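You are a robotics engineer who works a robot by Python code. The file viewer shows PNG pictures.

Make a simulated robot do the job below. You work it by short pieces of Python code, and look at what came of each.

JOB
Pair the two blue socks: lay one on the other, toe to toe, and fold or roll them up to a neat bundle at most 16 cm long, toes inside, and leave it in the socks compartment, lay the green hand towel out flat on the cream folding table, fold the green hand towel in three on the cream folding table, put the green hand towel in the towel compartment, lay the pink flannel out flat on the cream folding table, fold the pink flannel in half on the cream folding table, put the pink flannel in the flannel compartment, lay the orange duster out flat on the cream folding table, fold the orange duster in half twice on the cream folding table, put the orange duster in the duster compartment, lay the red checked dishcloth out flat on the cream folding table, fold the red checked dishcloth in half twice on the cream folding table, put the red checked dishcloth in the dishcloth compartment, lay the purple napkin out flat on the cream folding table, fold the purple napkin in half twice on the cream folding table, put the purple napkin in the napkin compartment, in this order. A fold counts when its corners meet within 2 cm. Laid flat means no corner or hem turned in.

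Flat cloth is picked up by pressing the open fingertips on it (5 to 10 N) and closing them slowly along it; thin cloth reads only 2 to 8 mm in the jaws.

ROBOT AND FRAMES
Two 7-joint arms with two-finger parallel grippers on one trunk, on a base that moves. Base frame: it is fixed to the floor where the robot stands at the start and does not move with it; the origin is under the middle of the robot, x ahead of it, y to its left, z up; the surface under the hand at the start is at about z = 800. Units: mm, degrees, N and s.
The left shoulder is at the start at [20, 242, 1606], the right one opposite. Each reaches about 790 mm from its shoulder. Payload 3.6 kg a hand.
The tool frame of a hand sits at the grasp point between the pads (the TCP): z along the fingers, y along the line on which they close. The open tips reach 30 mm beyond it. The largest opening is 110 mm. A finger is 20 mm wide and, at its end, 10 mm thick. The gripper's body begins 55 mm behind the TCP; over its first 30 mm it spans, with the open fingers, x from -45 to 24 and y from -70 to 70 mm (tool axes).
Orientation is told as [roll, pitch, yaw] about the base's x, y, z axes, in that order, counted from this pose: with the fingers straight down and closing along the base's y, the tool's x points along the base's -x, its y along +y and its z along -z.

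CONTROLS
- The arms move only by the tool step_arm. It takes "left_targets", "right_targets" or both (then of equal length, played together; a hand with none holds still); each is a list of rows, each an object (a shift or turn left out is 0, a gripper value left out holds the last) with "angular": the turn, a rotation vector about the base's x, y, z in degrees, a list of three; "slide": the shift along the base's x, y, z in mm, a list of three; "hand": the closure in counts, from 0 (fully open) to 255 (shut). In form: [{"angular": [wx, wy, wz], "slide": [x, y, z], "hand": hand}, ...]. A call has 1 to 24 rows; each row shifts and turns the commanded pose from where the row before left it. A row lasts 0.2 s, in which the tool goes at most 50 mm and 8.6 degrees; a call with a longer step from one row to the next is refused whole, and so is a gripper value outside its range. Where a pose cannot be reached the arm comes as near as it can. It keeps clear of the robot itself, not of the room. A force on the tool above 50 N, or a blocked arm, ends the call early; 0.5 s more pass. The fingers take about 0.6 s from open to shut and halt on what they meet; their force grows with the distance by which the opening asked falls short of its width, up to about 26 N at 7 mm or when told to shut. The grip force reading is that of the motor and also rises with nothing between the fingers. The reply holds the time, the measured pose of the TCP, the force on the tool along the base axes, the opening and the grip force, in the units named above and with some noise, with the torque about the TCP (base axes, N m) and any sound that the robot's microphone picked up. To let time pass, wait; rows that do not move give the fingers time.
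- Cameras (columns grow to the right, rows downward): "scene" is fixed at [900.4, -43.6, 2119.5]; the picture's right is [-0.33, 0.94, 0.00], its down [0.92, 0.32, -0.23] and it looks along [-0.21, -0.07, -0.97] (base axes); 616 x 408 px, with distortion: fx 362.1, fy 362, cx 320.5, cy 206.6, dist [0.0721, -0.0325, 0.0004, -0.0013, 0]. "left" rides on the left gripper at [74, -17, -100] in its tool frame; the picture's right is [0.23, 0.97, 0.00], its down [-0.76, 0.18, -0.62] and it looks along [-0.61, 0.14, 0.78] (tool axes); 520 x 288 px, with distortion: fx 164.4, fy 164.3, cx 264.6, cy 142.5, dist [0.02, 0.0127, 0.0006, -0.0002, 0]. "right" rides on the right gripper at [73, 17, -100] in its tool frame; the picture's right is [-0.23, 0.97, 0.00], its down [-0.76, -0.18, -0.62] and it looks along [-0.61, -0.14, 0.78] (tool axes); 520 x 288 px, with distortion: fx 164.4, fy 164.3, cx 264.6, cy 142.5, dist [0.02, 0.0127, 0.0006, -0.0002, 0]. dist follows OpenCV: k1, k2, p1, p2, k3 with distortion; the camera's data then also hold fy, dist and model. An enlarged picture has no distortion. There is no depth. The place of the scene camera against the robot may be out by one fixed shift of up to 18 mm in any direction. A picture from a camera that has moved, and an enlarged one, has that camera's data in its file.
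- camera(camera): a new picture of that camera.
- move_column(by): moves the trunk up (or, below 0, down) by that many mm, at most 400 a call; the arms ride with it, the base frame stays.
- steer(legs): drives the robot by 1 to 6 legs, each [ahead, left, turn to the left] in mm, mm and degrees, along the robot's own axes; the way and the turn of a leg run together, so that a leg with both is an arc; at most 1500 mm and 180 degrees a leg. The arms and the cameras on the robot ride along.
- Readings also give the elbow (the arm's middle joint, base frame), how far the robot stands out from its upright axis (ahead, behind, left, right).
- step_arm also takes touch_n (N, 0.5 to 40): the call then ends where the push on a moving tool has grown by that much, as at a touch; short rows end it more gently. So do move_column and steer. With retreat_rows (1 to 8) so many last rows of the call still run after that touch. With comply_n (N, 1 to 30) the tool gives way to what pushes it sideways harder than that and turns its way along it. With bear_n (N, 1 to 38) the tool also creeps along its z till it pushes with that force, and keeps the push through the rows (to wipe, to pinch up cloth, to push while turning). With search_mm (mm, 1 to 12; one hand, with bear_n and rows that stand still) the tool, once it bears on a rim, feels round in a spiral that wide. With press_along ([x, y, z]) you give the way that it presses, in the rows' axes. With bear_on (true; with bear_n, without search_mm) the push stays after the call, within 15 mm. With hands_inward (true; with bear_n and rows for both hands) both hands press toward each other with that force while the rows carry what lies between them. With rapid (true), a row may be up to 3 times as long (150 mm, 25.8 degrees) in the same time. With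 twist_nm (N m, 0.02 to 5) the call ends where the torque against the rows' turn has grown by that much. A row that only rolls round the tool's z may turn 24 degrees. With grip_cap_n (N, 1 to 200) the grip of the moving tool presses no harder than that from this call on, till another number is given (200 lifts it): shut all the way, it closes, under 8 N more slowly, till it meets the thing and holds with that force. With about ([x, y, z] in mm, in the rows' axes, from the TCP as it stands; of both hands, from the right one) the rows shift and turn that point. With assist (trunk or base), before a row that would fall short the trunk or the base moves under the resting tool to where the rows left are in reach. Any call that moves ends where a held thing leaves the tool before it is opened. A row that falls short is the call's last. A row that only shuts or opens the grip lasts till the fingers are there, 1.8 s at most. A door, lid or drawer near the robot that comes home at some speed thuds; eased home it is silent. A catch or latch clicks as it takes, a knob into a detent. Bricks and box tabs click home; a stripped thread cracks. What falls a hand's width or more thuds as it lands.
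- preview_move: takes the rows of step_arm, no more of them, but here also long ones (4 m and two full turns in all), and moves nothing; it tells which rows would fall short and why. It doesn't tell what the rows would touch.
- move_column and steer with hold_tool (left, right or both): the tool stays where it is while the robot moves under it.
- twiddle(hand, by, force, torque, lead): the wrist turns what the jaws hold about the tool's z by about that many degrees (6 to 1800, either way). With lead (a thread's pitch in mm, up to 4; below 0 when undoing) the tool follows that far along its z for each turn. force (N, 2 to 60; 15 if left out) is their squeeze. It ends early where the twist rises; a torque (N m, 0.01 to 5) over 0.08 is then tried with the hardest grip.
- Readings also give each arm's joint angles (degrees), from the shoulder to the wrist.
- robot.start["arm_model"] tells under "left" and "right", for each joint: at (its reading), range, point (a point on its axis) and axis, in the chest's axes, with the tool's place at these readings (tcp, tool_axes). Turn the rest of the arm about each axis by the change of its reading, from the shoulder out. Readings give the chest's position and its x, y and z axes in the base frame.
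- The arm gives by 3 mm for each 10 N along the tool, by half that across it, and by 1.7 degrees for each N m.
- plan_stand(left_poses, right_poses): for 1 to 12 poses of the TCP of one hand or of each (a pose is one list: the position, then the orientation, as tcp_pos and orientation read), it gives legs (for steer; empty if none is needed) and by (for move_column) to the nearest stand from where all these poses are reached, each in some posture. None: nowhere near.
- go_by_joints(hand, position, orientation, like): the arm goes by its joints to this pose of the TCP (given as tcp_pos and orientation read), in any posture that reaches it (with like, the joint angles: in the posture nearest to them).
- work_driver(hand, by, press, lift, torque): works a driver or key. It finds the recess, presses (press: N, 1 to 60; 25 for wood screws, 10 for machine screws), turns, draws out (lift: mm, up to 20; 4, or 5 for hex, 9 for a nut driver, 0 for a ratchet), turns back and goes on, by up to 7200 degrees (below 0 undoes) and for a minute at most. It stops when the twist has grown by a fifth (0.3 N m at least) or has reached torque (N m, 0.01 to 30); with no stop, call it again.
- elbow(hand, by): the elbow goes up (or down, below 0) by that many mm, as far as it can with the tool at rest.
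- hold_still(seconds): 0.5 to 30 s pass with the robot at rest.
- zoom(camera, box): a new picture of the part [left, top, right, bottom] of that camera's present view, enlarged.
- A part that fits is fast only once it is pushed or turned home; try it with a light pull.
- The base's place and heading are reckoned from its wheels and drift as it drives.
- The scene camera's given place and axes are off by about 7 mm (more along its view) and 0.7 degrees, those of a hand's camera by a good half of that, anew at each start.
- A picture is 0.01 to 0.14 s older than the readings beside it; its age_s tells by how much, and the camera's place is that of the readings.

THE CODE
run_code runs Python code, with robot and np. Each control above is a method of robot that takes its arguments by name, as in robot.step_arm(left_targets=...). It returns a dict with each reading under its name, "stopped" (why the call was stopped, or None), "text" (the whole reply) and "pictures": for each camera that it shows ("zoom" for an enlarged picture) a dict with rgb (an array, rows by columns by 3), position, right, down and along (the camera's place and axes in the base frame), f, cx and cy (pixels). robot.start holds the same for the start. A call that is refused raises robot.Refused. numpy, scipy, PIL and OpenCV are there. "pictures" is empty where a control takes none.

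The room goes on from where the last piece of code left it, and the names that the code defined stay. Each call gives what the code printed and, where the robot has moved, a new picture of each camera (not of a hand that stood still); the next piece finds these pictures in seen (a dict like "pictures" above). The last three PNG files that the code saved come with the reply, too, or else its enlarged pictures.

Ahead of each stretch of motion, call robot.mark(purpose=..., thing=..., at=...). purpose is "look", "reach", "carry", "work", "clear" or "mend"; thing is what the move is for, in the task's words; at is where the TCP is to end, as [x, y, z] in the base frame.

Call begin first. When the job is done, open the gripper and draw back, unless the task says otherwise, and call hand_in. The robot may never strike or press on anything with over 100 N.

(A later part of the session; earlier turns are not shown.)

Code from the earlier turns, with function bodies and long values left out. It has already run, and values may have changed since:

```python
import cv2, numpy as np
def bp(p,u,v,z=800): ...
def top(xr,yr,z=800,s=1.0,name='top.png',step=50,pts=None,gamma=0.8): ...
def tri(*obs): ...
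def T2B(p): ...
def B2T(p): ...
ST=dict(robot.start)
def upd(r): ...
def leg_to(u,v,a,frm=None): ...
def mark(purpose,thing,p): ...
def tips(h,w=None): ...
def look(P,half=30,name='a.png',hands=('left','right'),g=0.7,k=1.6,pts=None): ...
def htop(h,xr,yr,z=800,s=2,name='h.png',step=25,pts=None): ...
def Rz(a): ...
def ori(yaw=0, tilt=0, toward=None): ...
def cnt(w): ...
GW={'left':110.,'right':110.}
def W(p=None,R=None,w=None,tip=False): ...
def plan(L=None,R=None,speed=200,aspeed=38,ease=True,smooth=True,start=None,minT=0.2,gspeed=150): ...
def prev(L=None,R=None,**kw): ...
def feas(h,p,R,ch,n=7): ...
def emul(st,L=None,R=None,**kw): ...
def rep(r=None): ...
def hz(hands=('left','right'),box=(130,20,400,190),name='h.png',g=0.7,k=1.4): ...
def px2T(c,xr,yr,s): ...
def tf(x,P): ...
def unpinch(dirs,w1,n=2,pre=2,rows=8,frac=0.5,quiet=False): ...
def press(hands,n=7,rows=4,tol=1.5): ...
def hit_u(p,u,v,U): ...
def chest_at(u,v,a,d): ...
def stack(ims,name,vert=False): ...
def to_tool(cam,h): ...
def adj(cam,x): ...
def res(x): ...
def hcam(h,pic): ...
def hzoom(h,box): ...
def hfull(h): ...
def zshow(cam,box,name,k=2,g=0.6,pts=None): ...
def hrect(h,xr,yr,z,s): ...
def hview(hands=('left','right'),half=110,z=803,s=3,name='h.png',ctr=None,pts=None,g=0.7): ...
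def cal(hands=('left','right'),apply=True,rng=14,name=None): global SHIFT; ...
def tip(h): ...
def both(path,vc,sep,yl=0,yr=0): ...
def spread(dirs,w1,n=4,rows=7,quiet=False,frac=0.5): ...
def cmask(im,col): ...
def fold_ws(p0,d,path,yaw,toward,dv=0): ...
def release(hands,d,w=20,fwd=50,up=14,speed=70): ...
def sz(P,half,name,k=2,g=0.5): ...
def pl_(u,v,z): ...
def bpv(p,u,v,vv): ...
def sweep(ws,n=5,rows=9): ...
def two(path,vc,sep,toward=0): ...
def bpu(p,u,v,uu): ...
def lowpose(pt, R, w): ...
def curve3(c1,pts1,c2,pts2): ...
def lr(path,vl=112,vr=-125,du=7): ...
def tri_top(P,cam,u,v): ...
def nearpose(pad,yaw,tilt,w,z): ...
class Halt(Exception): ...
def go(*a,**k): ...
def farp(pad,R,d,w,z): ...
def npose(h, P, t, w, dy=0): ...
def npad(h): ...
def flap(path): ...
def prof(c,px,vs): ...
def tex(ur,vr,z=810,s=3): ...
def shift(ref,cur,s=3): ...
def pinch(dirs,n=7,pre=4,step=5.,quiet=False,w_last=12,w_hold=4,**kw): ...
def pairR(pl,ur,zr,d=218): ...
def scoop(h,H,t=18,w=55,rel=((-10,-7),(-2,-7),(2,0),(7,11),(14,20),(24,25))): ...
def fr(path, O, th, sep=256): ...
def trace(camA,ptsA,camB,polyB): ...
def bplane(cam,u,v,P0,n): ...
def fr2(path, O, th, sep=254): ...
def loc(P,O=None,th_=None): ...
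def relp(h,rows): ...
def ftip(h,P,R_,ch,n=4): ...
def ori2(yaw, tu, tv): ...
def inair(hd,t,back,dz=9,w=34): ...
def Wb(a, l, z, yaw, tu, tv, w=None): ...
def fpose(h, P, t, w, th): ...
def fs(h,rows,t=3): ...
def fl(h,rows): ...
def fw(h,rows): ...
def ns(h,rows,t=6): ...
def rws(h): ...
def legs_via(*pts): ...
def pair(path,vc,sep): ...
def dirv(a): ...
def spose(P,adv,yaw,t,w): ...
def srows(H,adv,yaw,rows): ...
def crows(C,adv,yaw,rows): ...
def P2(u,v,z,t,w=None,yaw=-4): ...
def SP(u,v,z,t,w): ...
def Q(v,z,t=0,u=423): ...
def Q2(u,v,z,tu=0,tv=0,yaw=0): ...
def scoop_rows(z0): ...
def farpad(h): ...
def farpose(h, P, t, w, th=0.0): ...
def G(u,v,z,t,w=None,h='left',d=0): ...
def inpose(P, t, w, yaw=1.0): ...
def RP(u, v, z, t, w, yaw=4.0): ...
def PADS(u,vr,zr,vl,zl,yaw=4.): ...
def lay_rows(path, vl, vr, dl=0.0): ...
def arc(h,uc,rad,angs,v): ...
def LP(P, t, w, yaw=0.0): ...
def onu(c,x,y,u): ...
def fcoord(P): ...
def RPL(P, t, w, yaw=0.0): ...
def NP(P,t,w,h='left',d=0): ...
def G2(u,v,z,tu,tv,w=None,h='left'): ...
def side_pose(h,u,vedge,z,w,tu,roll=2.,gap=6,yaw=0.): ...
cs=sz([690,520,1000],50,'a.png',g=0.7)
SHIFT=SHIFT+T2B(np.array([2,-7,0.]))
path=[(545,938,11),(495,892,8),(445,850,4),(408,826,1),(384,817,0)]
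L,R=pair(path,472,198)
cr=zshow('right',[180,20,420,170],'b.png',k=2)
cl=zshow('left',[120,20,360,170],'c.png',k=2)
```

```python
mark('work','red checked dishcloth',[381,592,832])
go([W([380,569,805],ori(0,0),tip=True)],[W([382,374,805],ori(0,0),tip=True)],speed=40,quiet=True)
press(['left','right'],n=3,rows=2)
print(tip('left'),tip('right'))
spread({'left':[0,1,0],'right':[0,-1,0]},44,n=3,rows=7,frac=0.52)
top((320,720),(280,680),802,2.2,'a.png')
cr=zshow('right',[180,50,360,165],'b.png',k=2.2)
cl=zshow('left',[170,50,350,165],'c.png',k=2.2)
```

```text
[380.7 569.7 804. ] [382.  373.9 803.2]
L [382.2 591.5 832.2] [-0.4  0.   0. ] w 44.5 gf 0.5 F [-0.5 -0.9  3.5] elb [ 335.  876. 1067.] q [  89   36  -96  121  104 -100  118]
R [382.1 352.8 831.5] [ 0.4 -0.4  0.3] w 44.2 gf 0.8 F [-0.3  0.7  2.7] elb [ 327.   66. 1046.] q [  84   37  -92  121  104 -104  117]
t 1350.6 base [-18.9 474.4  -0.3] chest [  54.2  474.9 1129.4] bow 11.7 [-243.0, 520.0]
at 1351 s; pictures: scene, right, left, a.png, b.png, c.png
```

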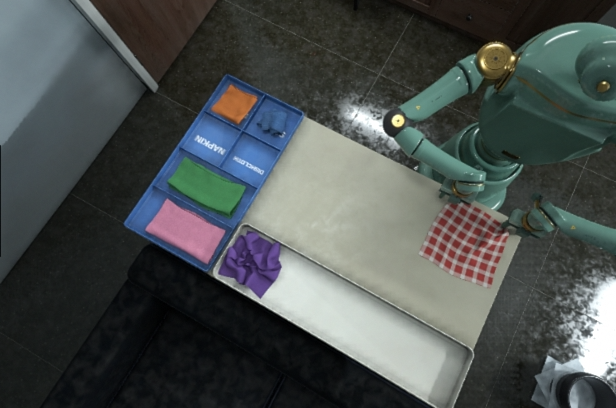

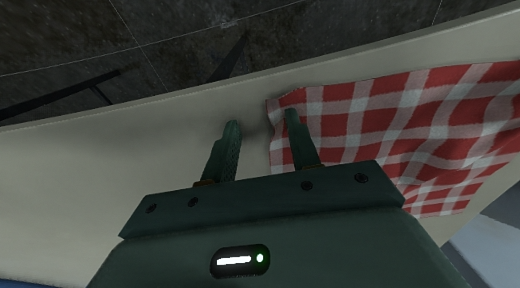

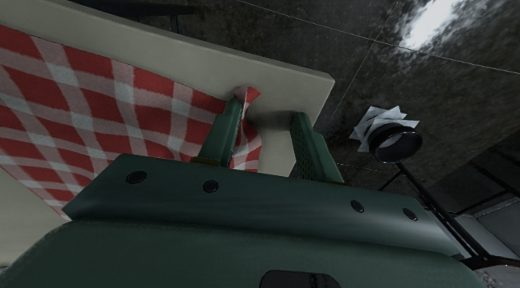

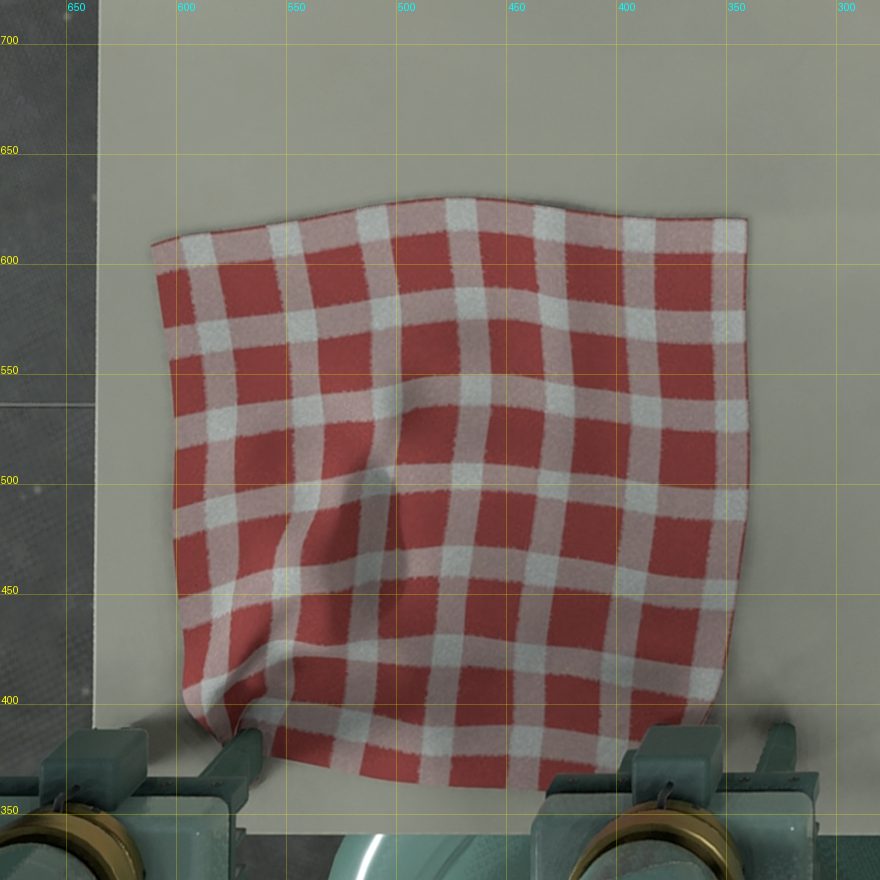

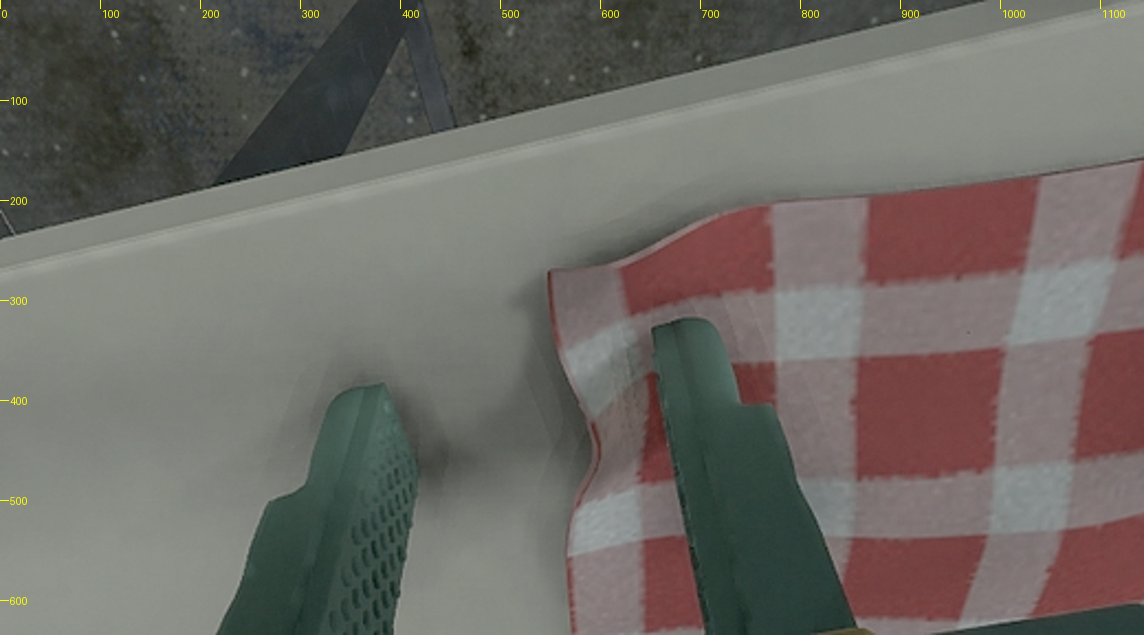

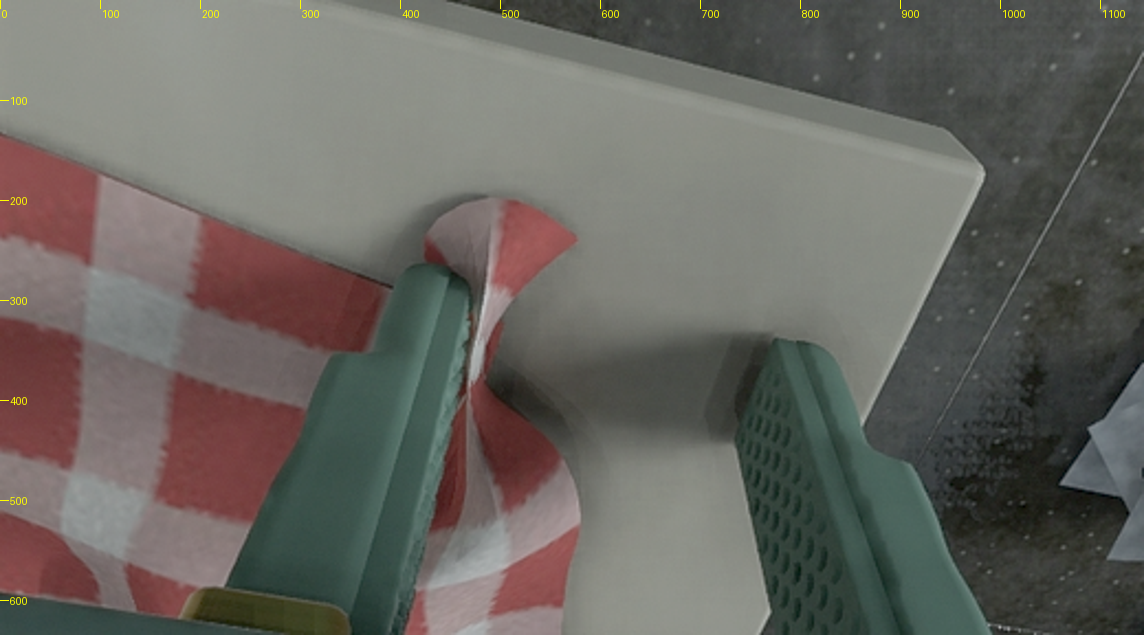

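```python
mark('clear','red checked dishcloth',[384,585,865])
go([W([382,590,815],ori(0,0),44,tip=True),W([384,585,838],ori(-10,0),44,tip=True)],[W([382,352,815],ori(0,0),44,tip=True),W([390,345,838],ori(10,0),44,tip=True)],speed=80)
top((320,720),(280,680),802,2.2,'a.png')
cr=zshow('right',[180,20,380,150],'b.png',k=2.2)
cl=zshow('left',[150,20,350,150],'c.png',k=2.2)
```

```text
L [383.5 584.2 868.1] [ 0.1 -0.2 -9.9] w 44.3 gf 0.1 F [-0.3 -0.1 -0.2] elb [ 345.  871. 1085.] q [  94   35  -95  122  112 -103  111]
R [389.4 345.5 867.1] [-0.1  0.1  9.7] w 44.3 gf 0.0 F [ 0.1  0.1 -0.4] elb [ 330.   63. 1070.] q [  90   38  -90  122  112 -108  108]
t 1351.7 base [-19.  474.4  -0.3] chest [  56.   474.7 1131.1] bow 11.7 [-243.0, 520.0]
at 1352 s; pictures: scene, right, left, a.png, b.png, c.png
```

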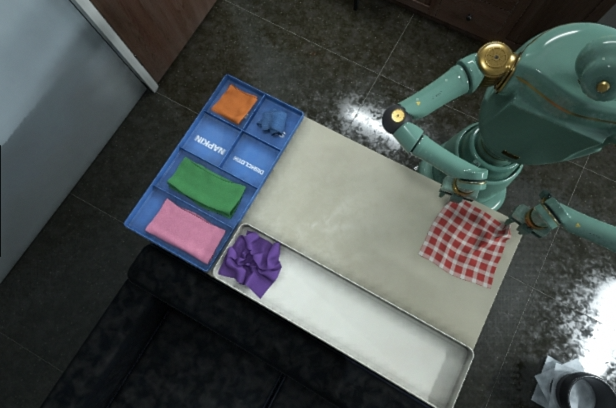

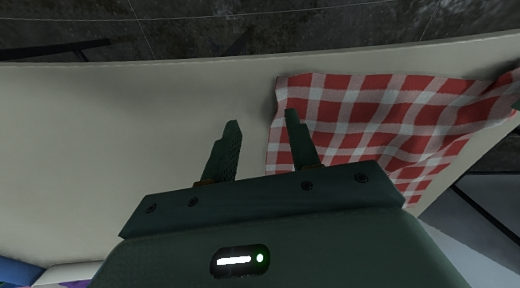

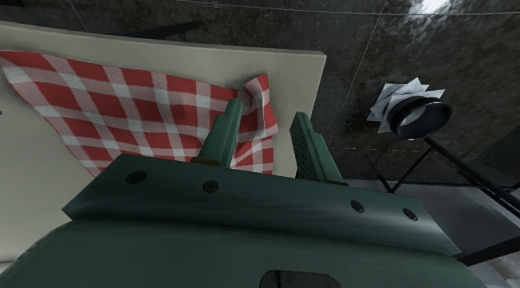

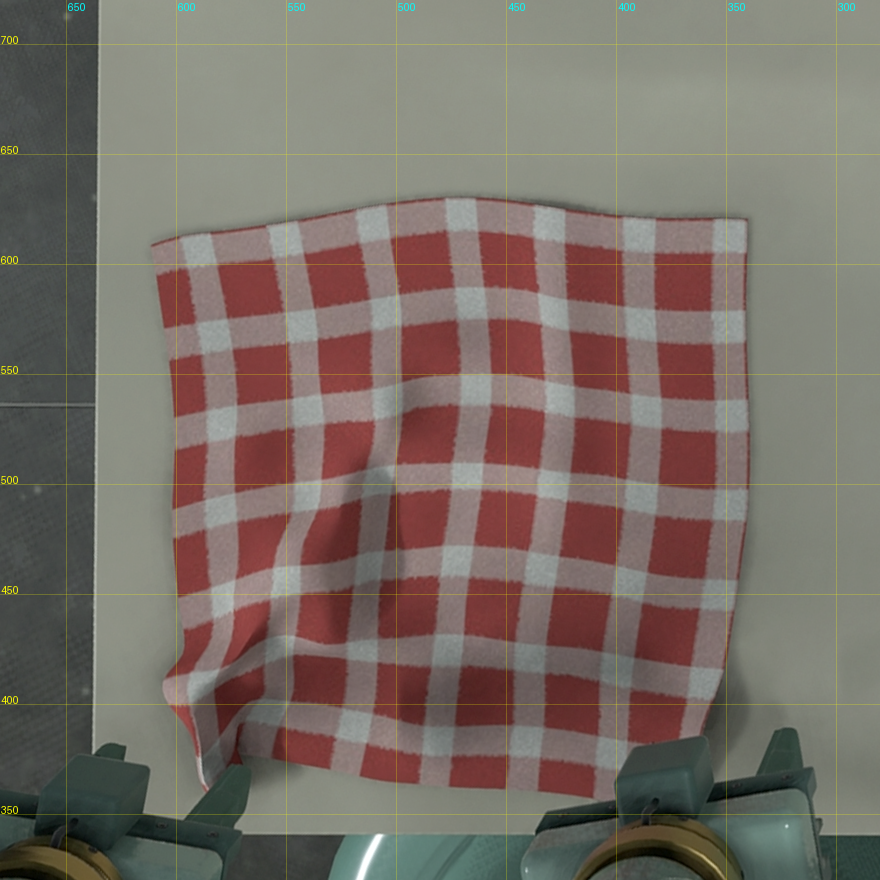

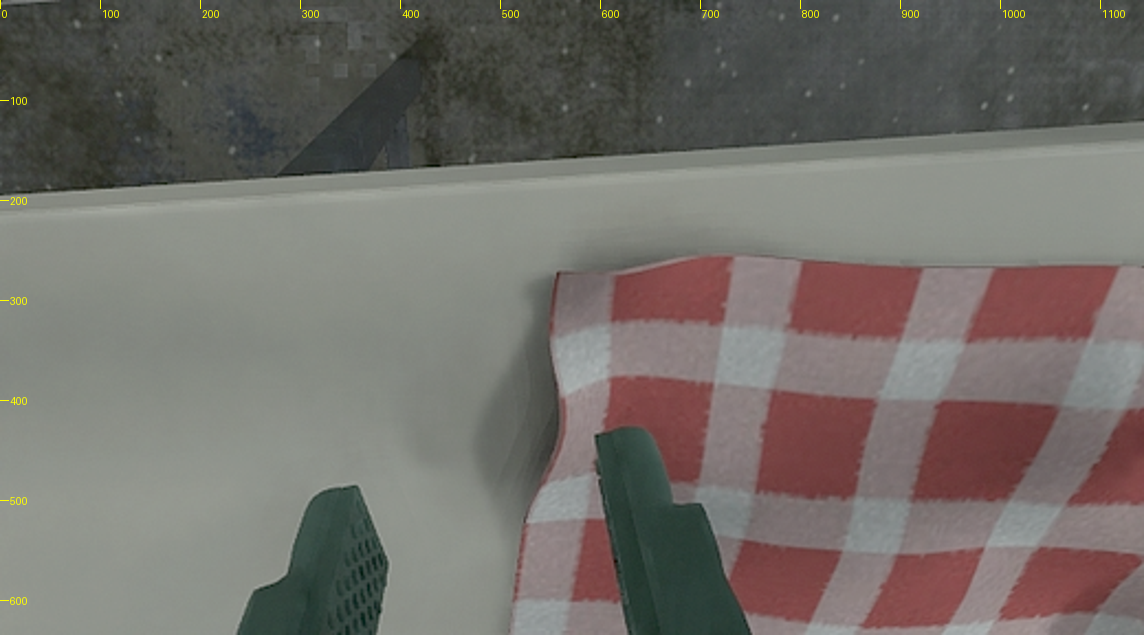

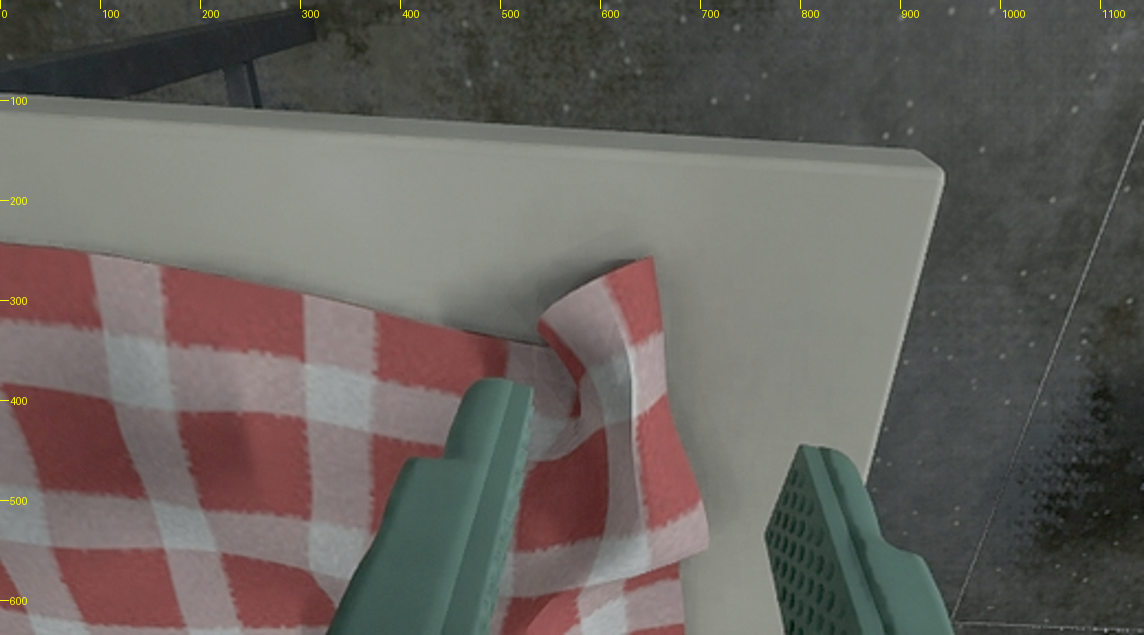

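```python
print([bp(cl,*p,z).round(1) for p,z in (((652,257),803),((540,322),818),((667,400),804),((708,548),812),((545,345),802))])
d=dirv(112);co=np.array([371,586.5,0]);c=co-d*20
mark('work','red checked dishcloth',c+[0,0,833])
go([W(c+[0,0,832],ori(20,0),30,tip=True),W(c+[0,0,818],ori(22,0),30,tip=True)],None,speed=70)
cl=zshow('left',[190,50,340,150],'c.png',k=2.4)
```

```text
[array([357.1, 582.6, 803. ]), array([365.1, 562.7, 818. ]), array([385.4, 587.5, 804. ]), array([417.1, 599. , 812. ]), array([375.7, 562. , 802. ])]
L [378.5 568.4 848.9] [ 0.2  0.1 21.9] w 29.6 gf 0.0 F [-0.6 -0.6 -0.1] elb [ 352.  853. 1082.] q [ 94  32 -99 121 108 -99 143]
R [389.4 345.6 866.9] [-0.1  0.1  9.7] w 44.3 gf 0.1 F [-0.3 -0.6  0.1] elb [ 330.   63. 1070.] q [  89   38  -90  122  112 -108  108]
t 1353.8 base [-18.9 474.4  -0.3] chest [  54.7  473.6 1131.1] bow 11.7 [-243.0, 520.0]
at 1354 s; pictures: scene, left, c.png
```

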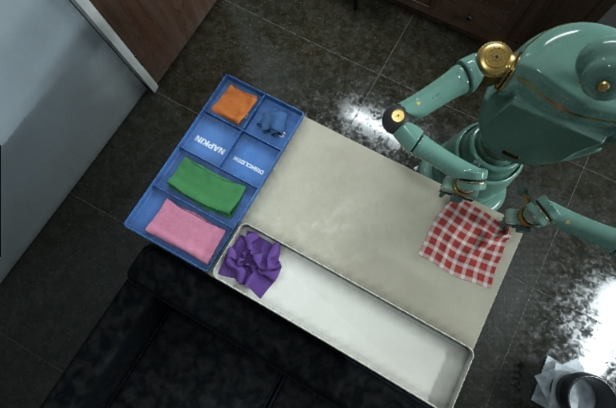

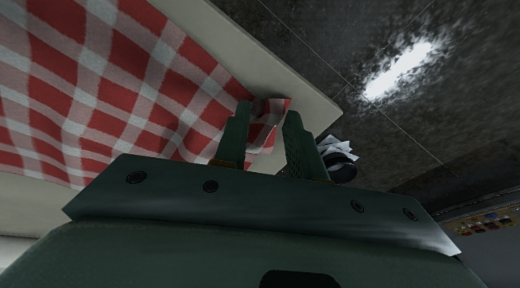

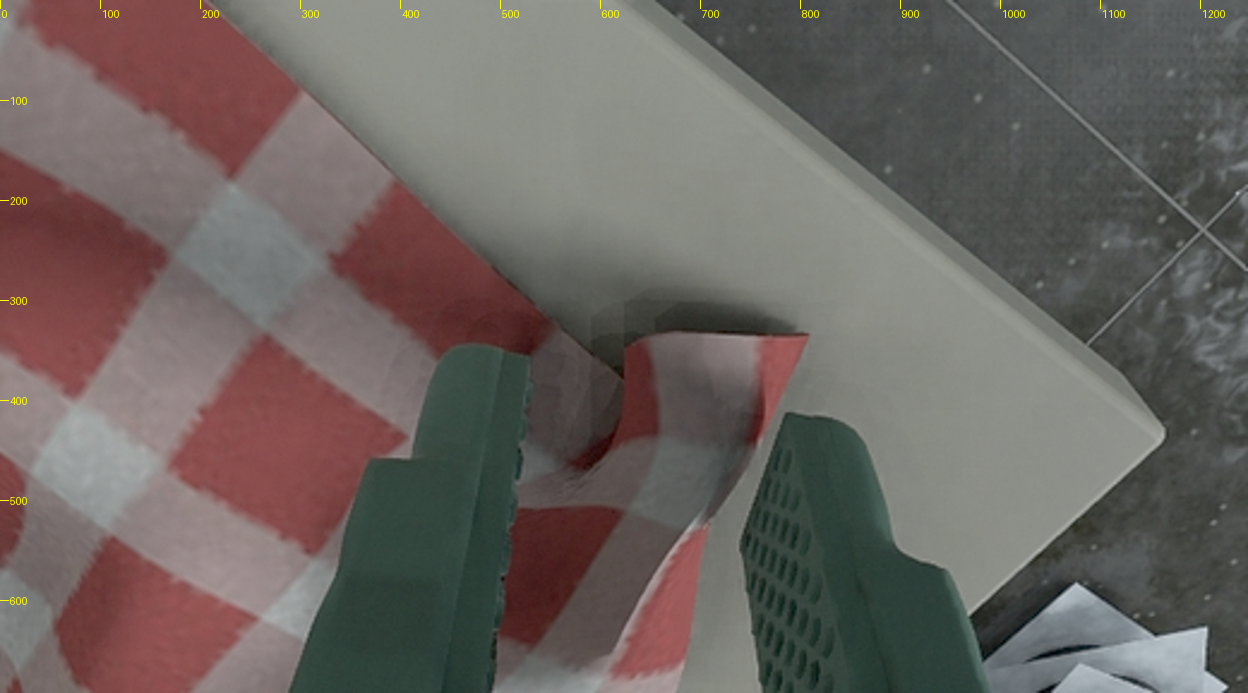

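```python
print([bp(cl,808,333,z).round(1) for z in (802,806,810)])
print('shoulder hem',[bp(cl,758,336,z).round(1) for z in (808,812,816)],'top',[bp(cl,660,333,z).round(1) for z in (814,818,822)],'fold',[bp(cl,625,346,z).round(1) for z in (810,814,818)])
print('foot',[bp(cl,765,425,z).round(1) for z in (803,808)],[bp(cl,705,525,z).round(1) for z in (803,810,818)])
print(tips('left').round(1))
cl2=zshow('left',[255,85,305,135],'c.png',k=3)
```

```text
[array([359.1, 581.3, 802. ]), array([358.1, 579.7, 806. ]), array([357. , 578.1, 810. ])]
shoulder hem [array([361.4, 574. , 808. ]), array([360.3, 572.6, 812. ]), array([359.2, 571.1, 816. ])] top [array([366.1, 562. , 814. ]), array([364.8, 560.8, 818. ]), array([363.5, 559.7, 822. ])] fold [array([371.3, 560.5, 810. ]), array([369.9, 559.5, 814. ]), array([368.4, 558.4, 818. ])]
foot [array([372.3, 584.7, 803. ]), array([370.6, 582.6, 808. ])] [array([389.9, 587.9, 803. ]), array([386.6, 584.8, 810. ]), array([382.8, 581.2, 818. ])]
[[[393.2 558.5 818.8]
  [374.6 551.  818.9]
  [378.3 541.7 818.8]
  [396.9 549.2 818.8]]

 [[382.1 586.  818.9]
  [363.6 578.5 819. ]
  [359.8 587.8 819. ]
  [378.4 595.2 819. ]]]
at 1354 s; pictures: c.png
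```

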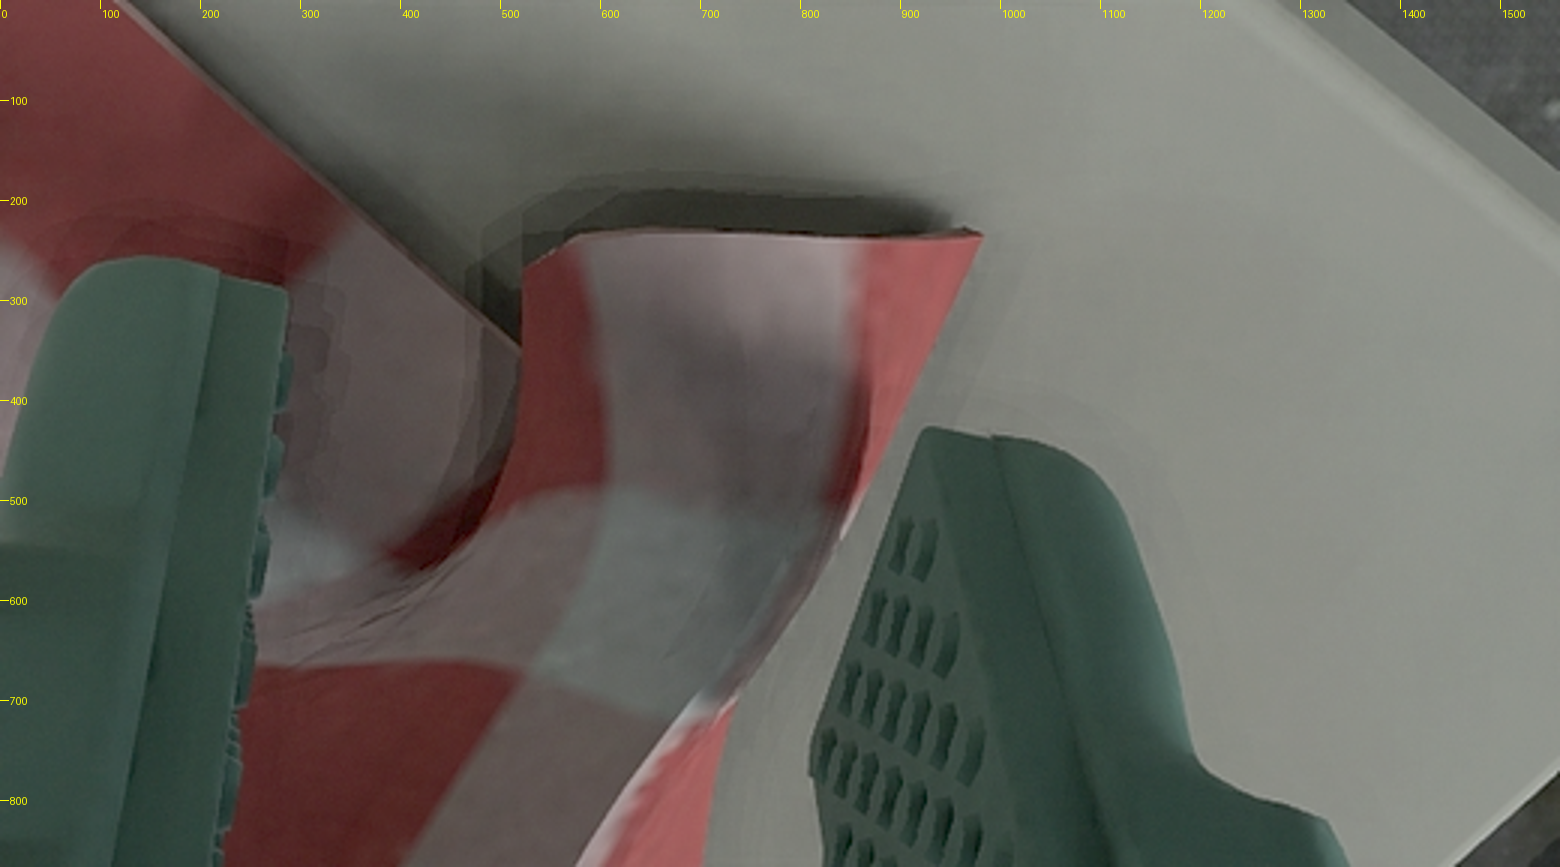

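```python
d=dirv(116);co=np.array([364,576.5,0]);c=co-d*20
go([W(c+[0,0,819],ori(26,0),30,tip=True),W(c+[0,0,805],ori(26,0),30,tip=True)],None,speed=35,quiet=True)
press(['left'],n=3.5,rows=2)
d2=dirv(108)
a=[];w0=ST['left_grip_width'];N=7
for i in range(N):
    a.append({'hand':cnt(w0+33*(i+1)/N),'slide':[float(x) for x in T2B((d2*33-d*16.5)/N)]})
r=upd(robot.step_arm(left_targets=a,bear_n=3.5));GW['left']=w0+33;rep(r)
top((320,720),(280,680),802,2.2,'a.png')
cl=zshow('left',[170,40,360,165],'c.png',k=2.4)
```

```text
L [369.3 575.8 832.6] [-0.2  0.2 25.9] w 63.1 gf 0.1 F [ 0.4 -0.7  4.5] elb [ 347.  861. 1075.] q [  92   33 -101  122  104  -97  147]
R [389.3 345.4 866.8] [-0.1  0.1  9.7] w 44.3 gf 0.0 F [ 0.4 -0.3  1. ] elb [ 330.   63. 1070.] q [  89   38  -90  122  112 -108  108]
t 1357.7 base [-18.9 474.4  -0.3] chest [  54.6  473.4 1131.1] bow 11.7 [-243.0, 520.0]
at 1358 s; pictures: scene, left, a.png, c.png
```

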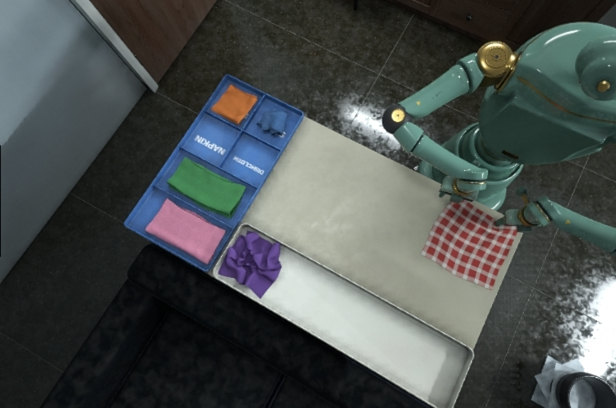

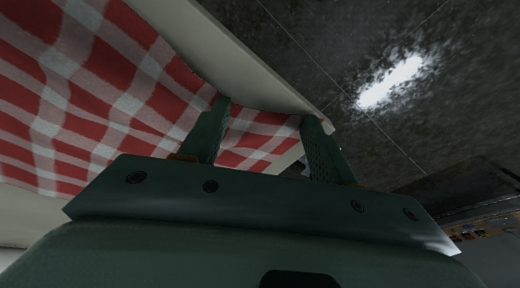

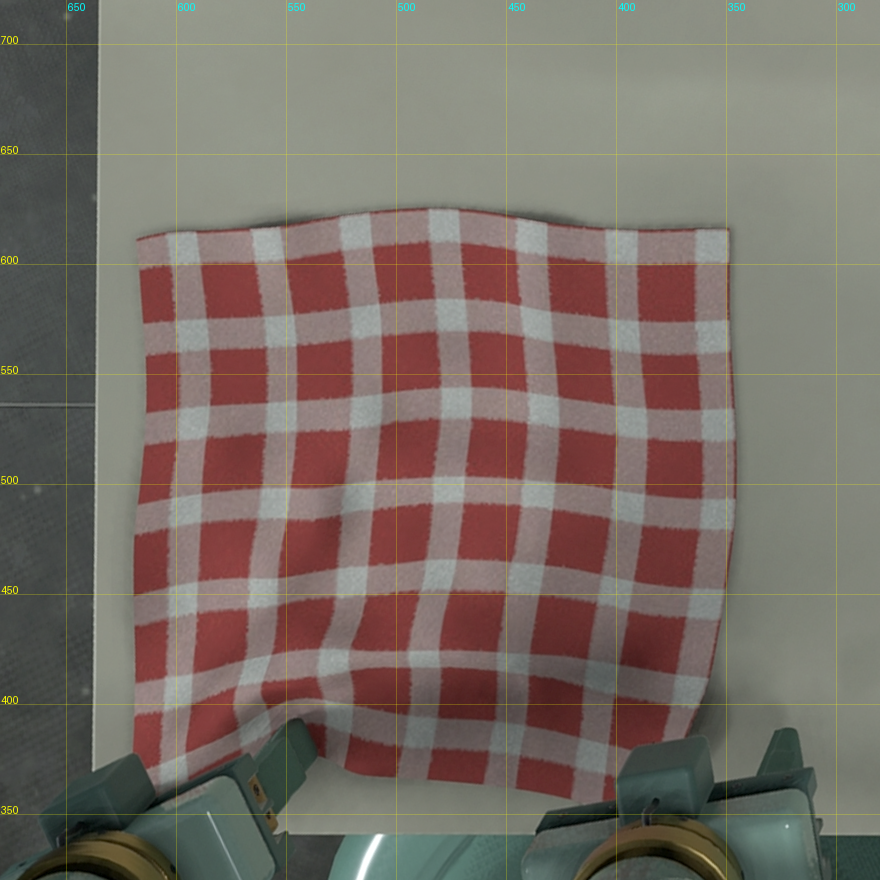

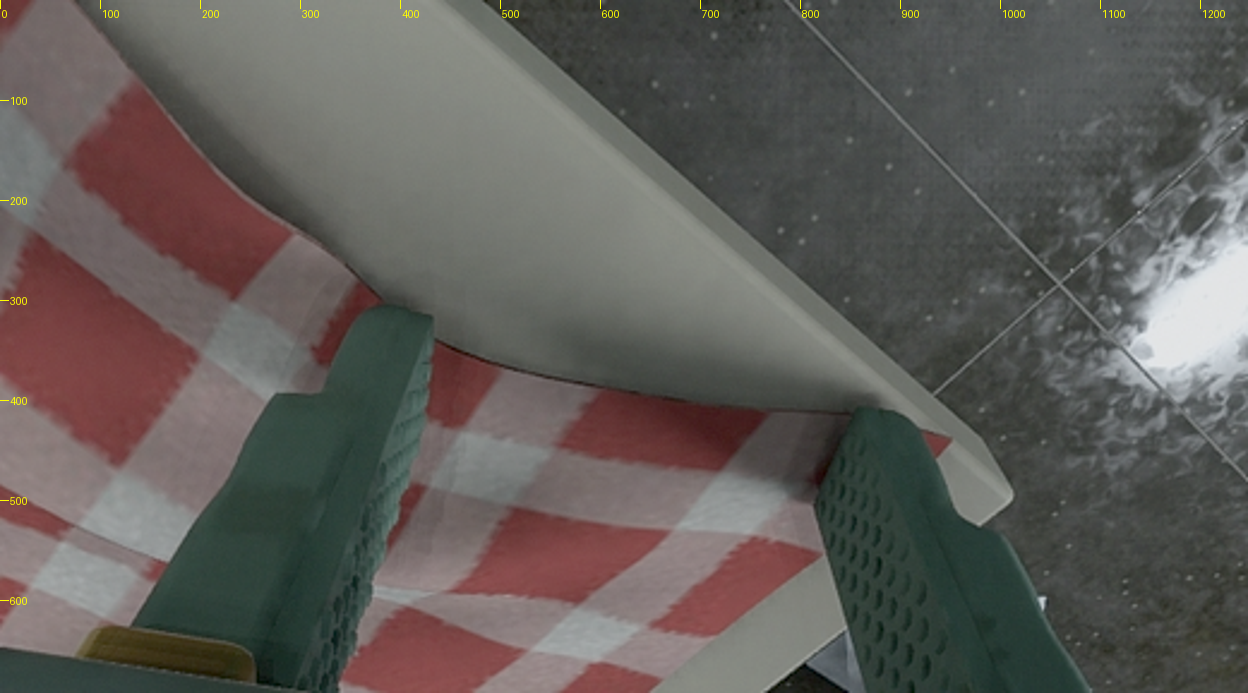

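```python
th=0.;e=dirv(0);n=dirv(90)
HH={'left':np.array([613,600,0.]),'right':np.array([617,366,0.])}
pl,pr=tip('left'),tip('right')
L=[W(pl+[0,0,20],ori(26,0),60,tip=True),W([470,598,868],ori(-32,0),48,tip=True)]+fs('left',[(-7,845,36,2.5),(-7,826,36,2.5)])
R=[W(pr+[10,0,10],ori(14,0),44,tip=True),W([490,355,868],ori(52,0),40,tip=True)]+fs('right',[(-7,845,36,2.5),(-7,826,36,2.5)])
print(prev(L+fs('left',[(-7,801,36,2.5)]),R+fs('right',[(-7,801,36,2.5)]))[1][:300])
mark('reach','red checked dishcloth',[603,600,856])
go(L,R,speed=200)
upd(robot.hold_still(seconds=1.2))
top((320,720),(280,680),802,2.2,'a.png')
cr=zshow('right',[150,20,390,170],'b.png',k=2)
cl=zshow('left',[150,20,390,170],'c.png',k=2)
```

```text
every row is in reach
L [604.5 600.1 855.1] [ -2.6   0.  -89.6] w 35.9 gf 0.1 F [-0.  -0.4  0.1] elb [ 373.  770. 1046.] q [  85   15  -73   58  110 -115  -11]
R [608.2 364.  856.3] [ 2.4  0.2 90.1] w 36.1 gf 0.0 F [0.8 0.2 0.7] elb [ 375.  209. 1040.] q [  84   10  -68   52  106 -117  -12]
t 1361.7 base [-18.9 474.4  -0.3] chest [  55.1  476.  1130.8] bow 11.7 [-243.0, 520.0]
at 1363 s; pictures: scene, right, left, a.png, b.png, c.png
```

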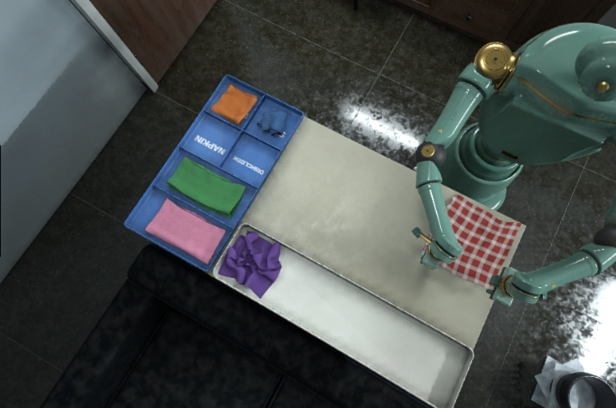

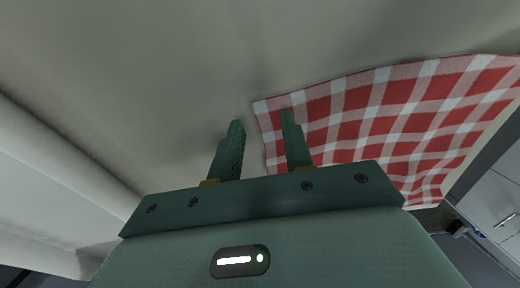

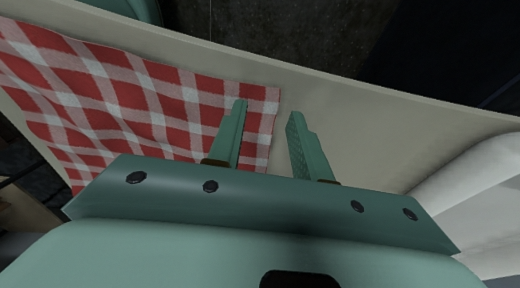

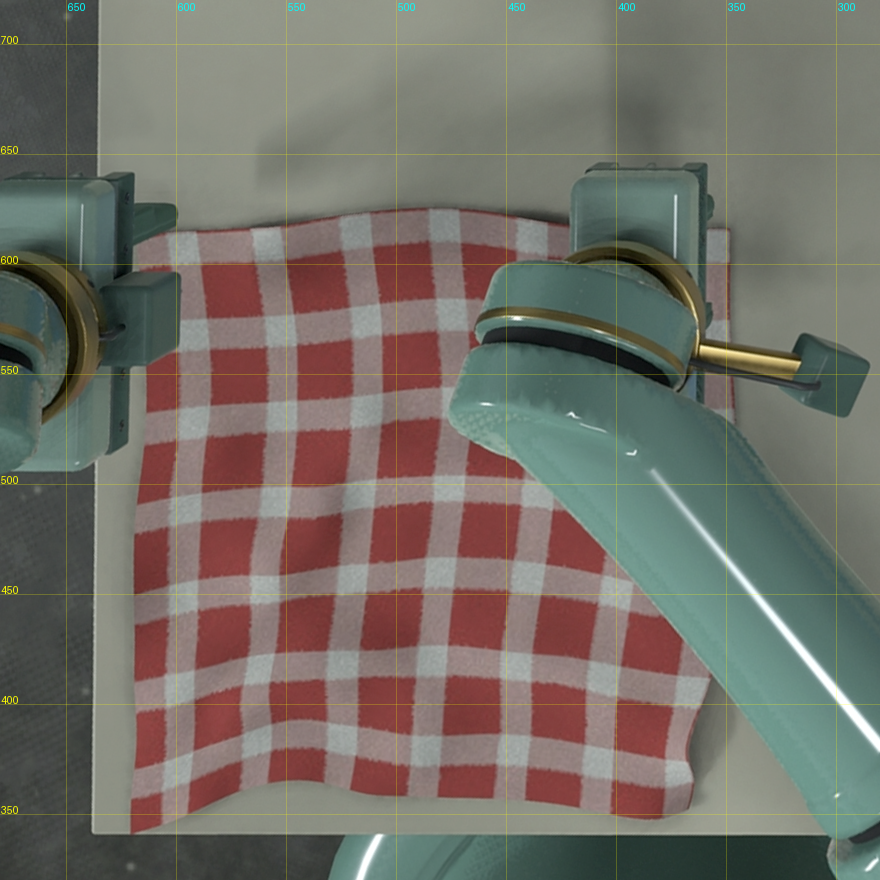

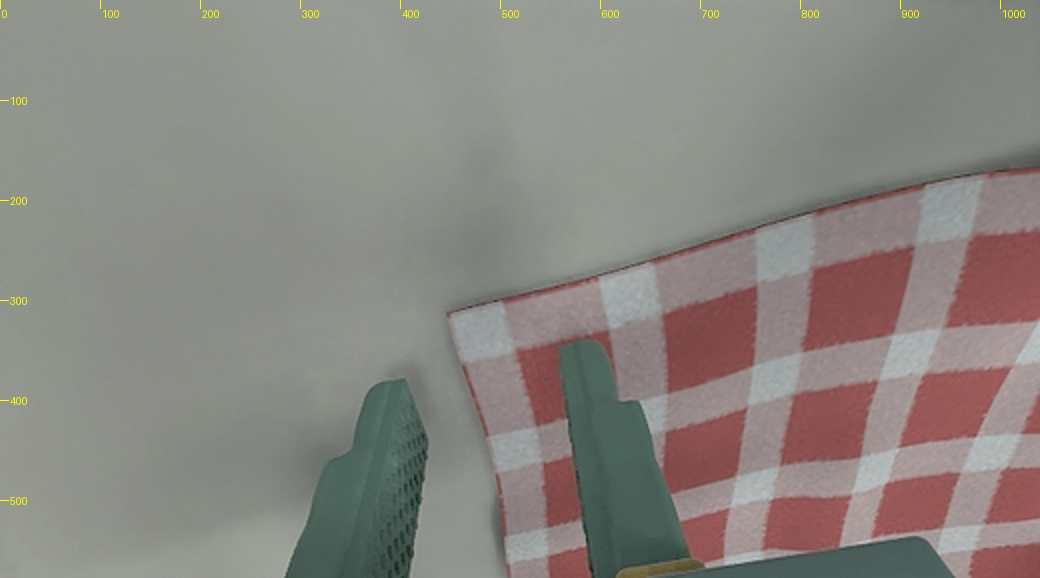

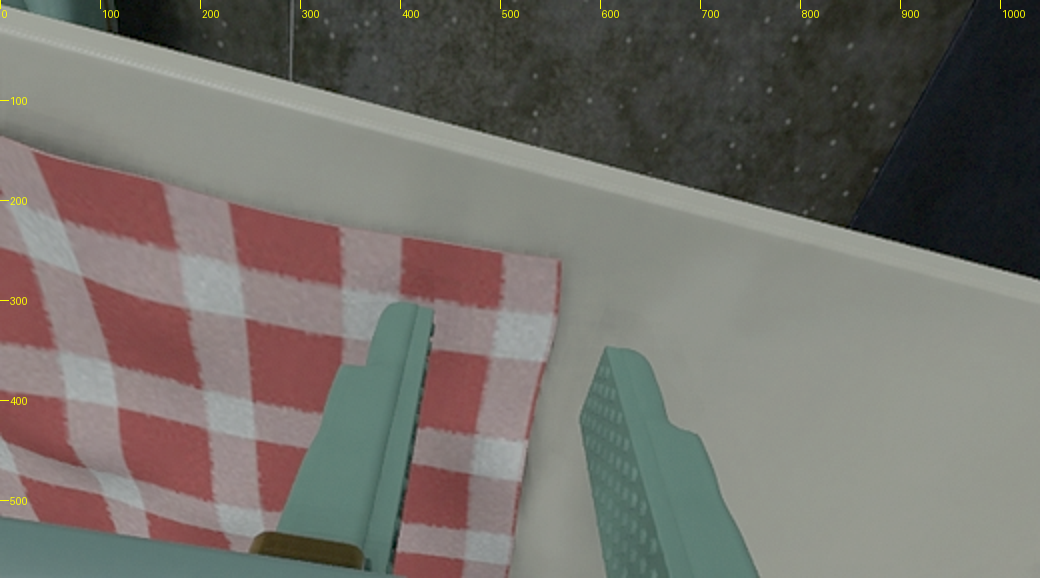

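```python
r_=[bp(cr,*p,802).round(1) for p in ((447,313),(466,375),(486,438))];l_=[bp(cl,*p,802).round(1) for p in ((561,261),(555,330),(538,400))]
print(r_,l_)
HH={'left':np.array([l_[1][0],l_[0][1]-18,0.]),'right':np.array([r_[1][0],r_[0][1]+18,0.])};print(HH)
mark('work','red checked dishcloth',[588,600,833])
go(fs('left',[(-6,811,36,2.5),(-6,802.5,36,2.5)]),fs('right',[(-6,811,36,2.5),(-6,802.5,36,2.5)]),speed=50,quiet=True)
r=press(['left','right'],n=3.5,rows=2)
for h in HH: print(tips(h)[:,:2].mean(1),B2T(ST[h+'_contact_force']))
r=pinch({'left':-e,'right':-e},n=3.5,pre=0,step=5)
print(tip('left'),tip('right'))
cr=zshow('right',[190,60,330,150],'b.png',k=2)
cl=zshow('left',[200,60,340,150],'c.png',k=2)
top((320,720),(280,680),802,2.2,'a.png');
```

```text
[array([616.6, 350. , 802. ]), array([616.6, 368.7, 802. ]), array([616.3, 390.5, 802. ])] [array([609.7, 619.3, 802. ]), array([613.3, 601.9, 802. ]), array([614.5, 580.7, 802. ])]
{'left': array([613.3, 601.3,   0. ]), 'right': array([616.6, 368. ,   0. ])}
[[583.3 601.6 800.8]
 [619.6 601.9 799.4]] [1.7 1.3 3.3]
[[622.2 368.  800.6]
 [586.5 368.  802. ]] [-2.2 -0.9  6.6]
L [584.8 600.3 832.6] [ -2.   -0.5 -89.7] w 2.1 gf 4.5 F [ 0.5 -1.1  3. ] elb [ 366.  784. 1028.] q [  82   18  -74   65  107 -112   -9]
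R [589.4 370.1 833.2] [ 2.3 -0.5 90.2] w 5.9 gf 10.4 F [1.7 1.3 4.8] elb [ 368.  193. 1025.] q [  81   12  -69   59  104 -115  -10]
t 1367.4 base [-18.9 474.4  -0.3] chest [  54.   474.7 1129.7] bow 11.7 [-243.0, 520.0]
[583.8 600.1 802.6] [588.2 370.3 803.2]
at 1367 s; pictures: scene, right, left, b.png, c.png, a.png
```

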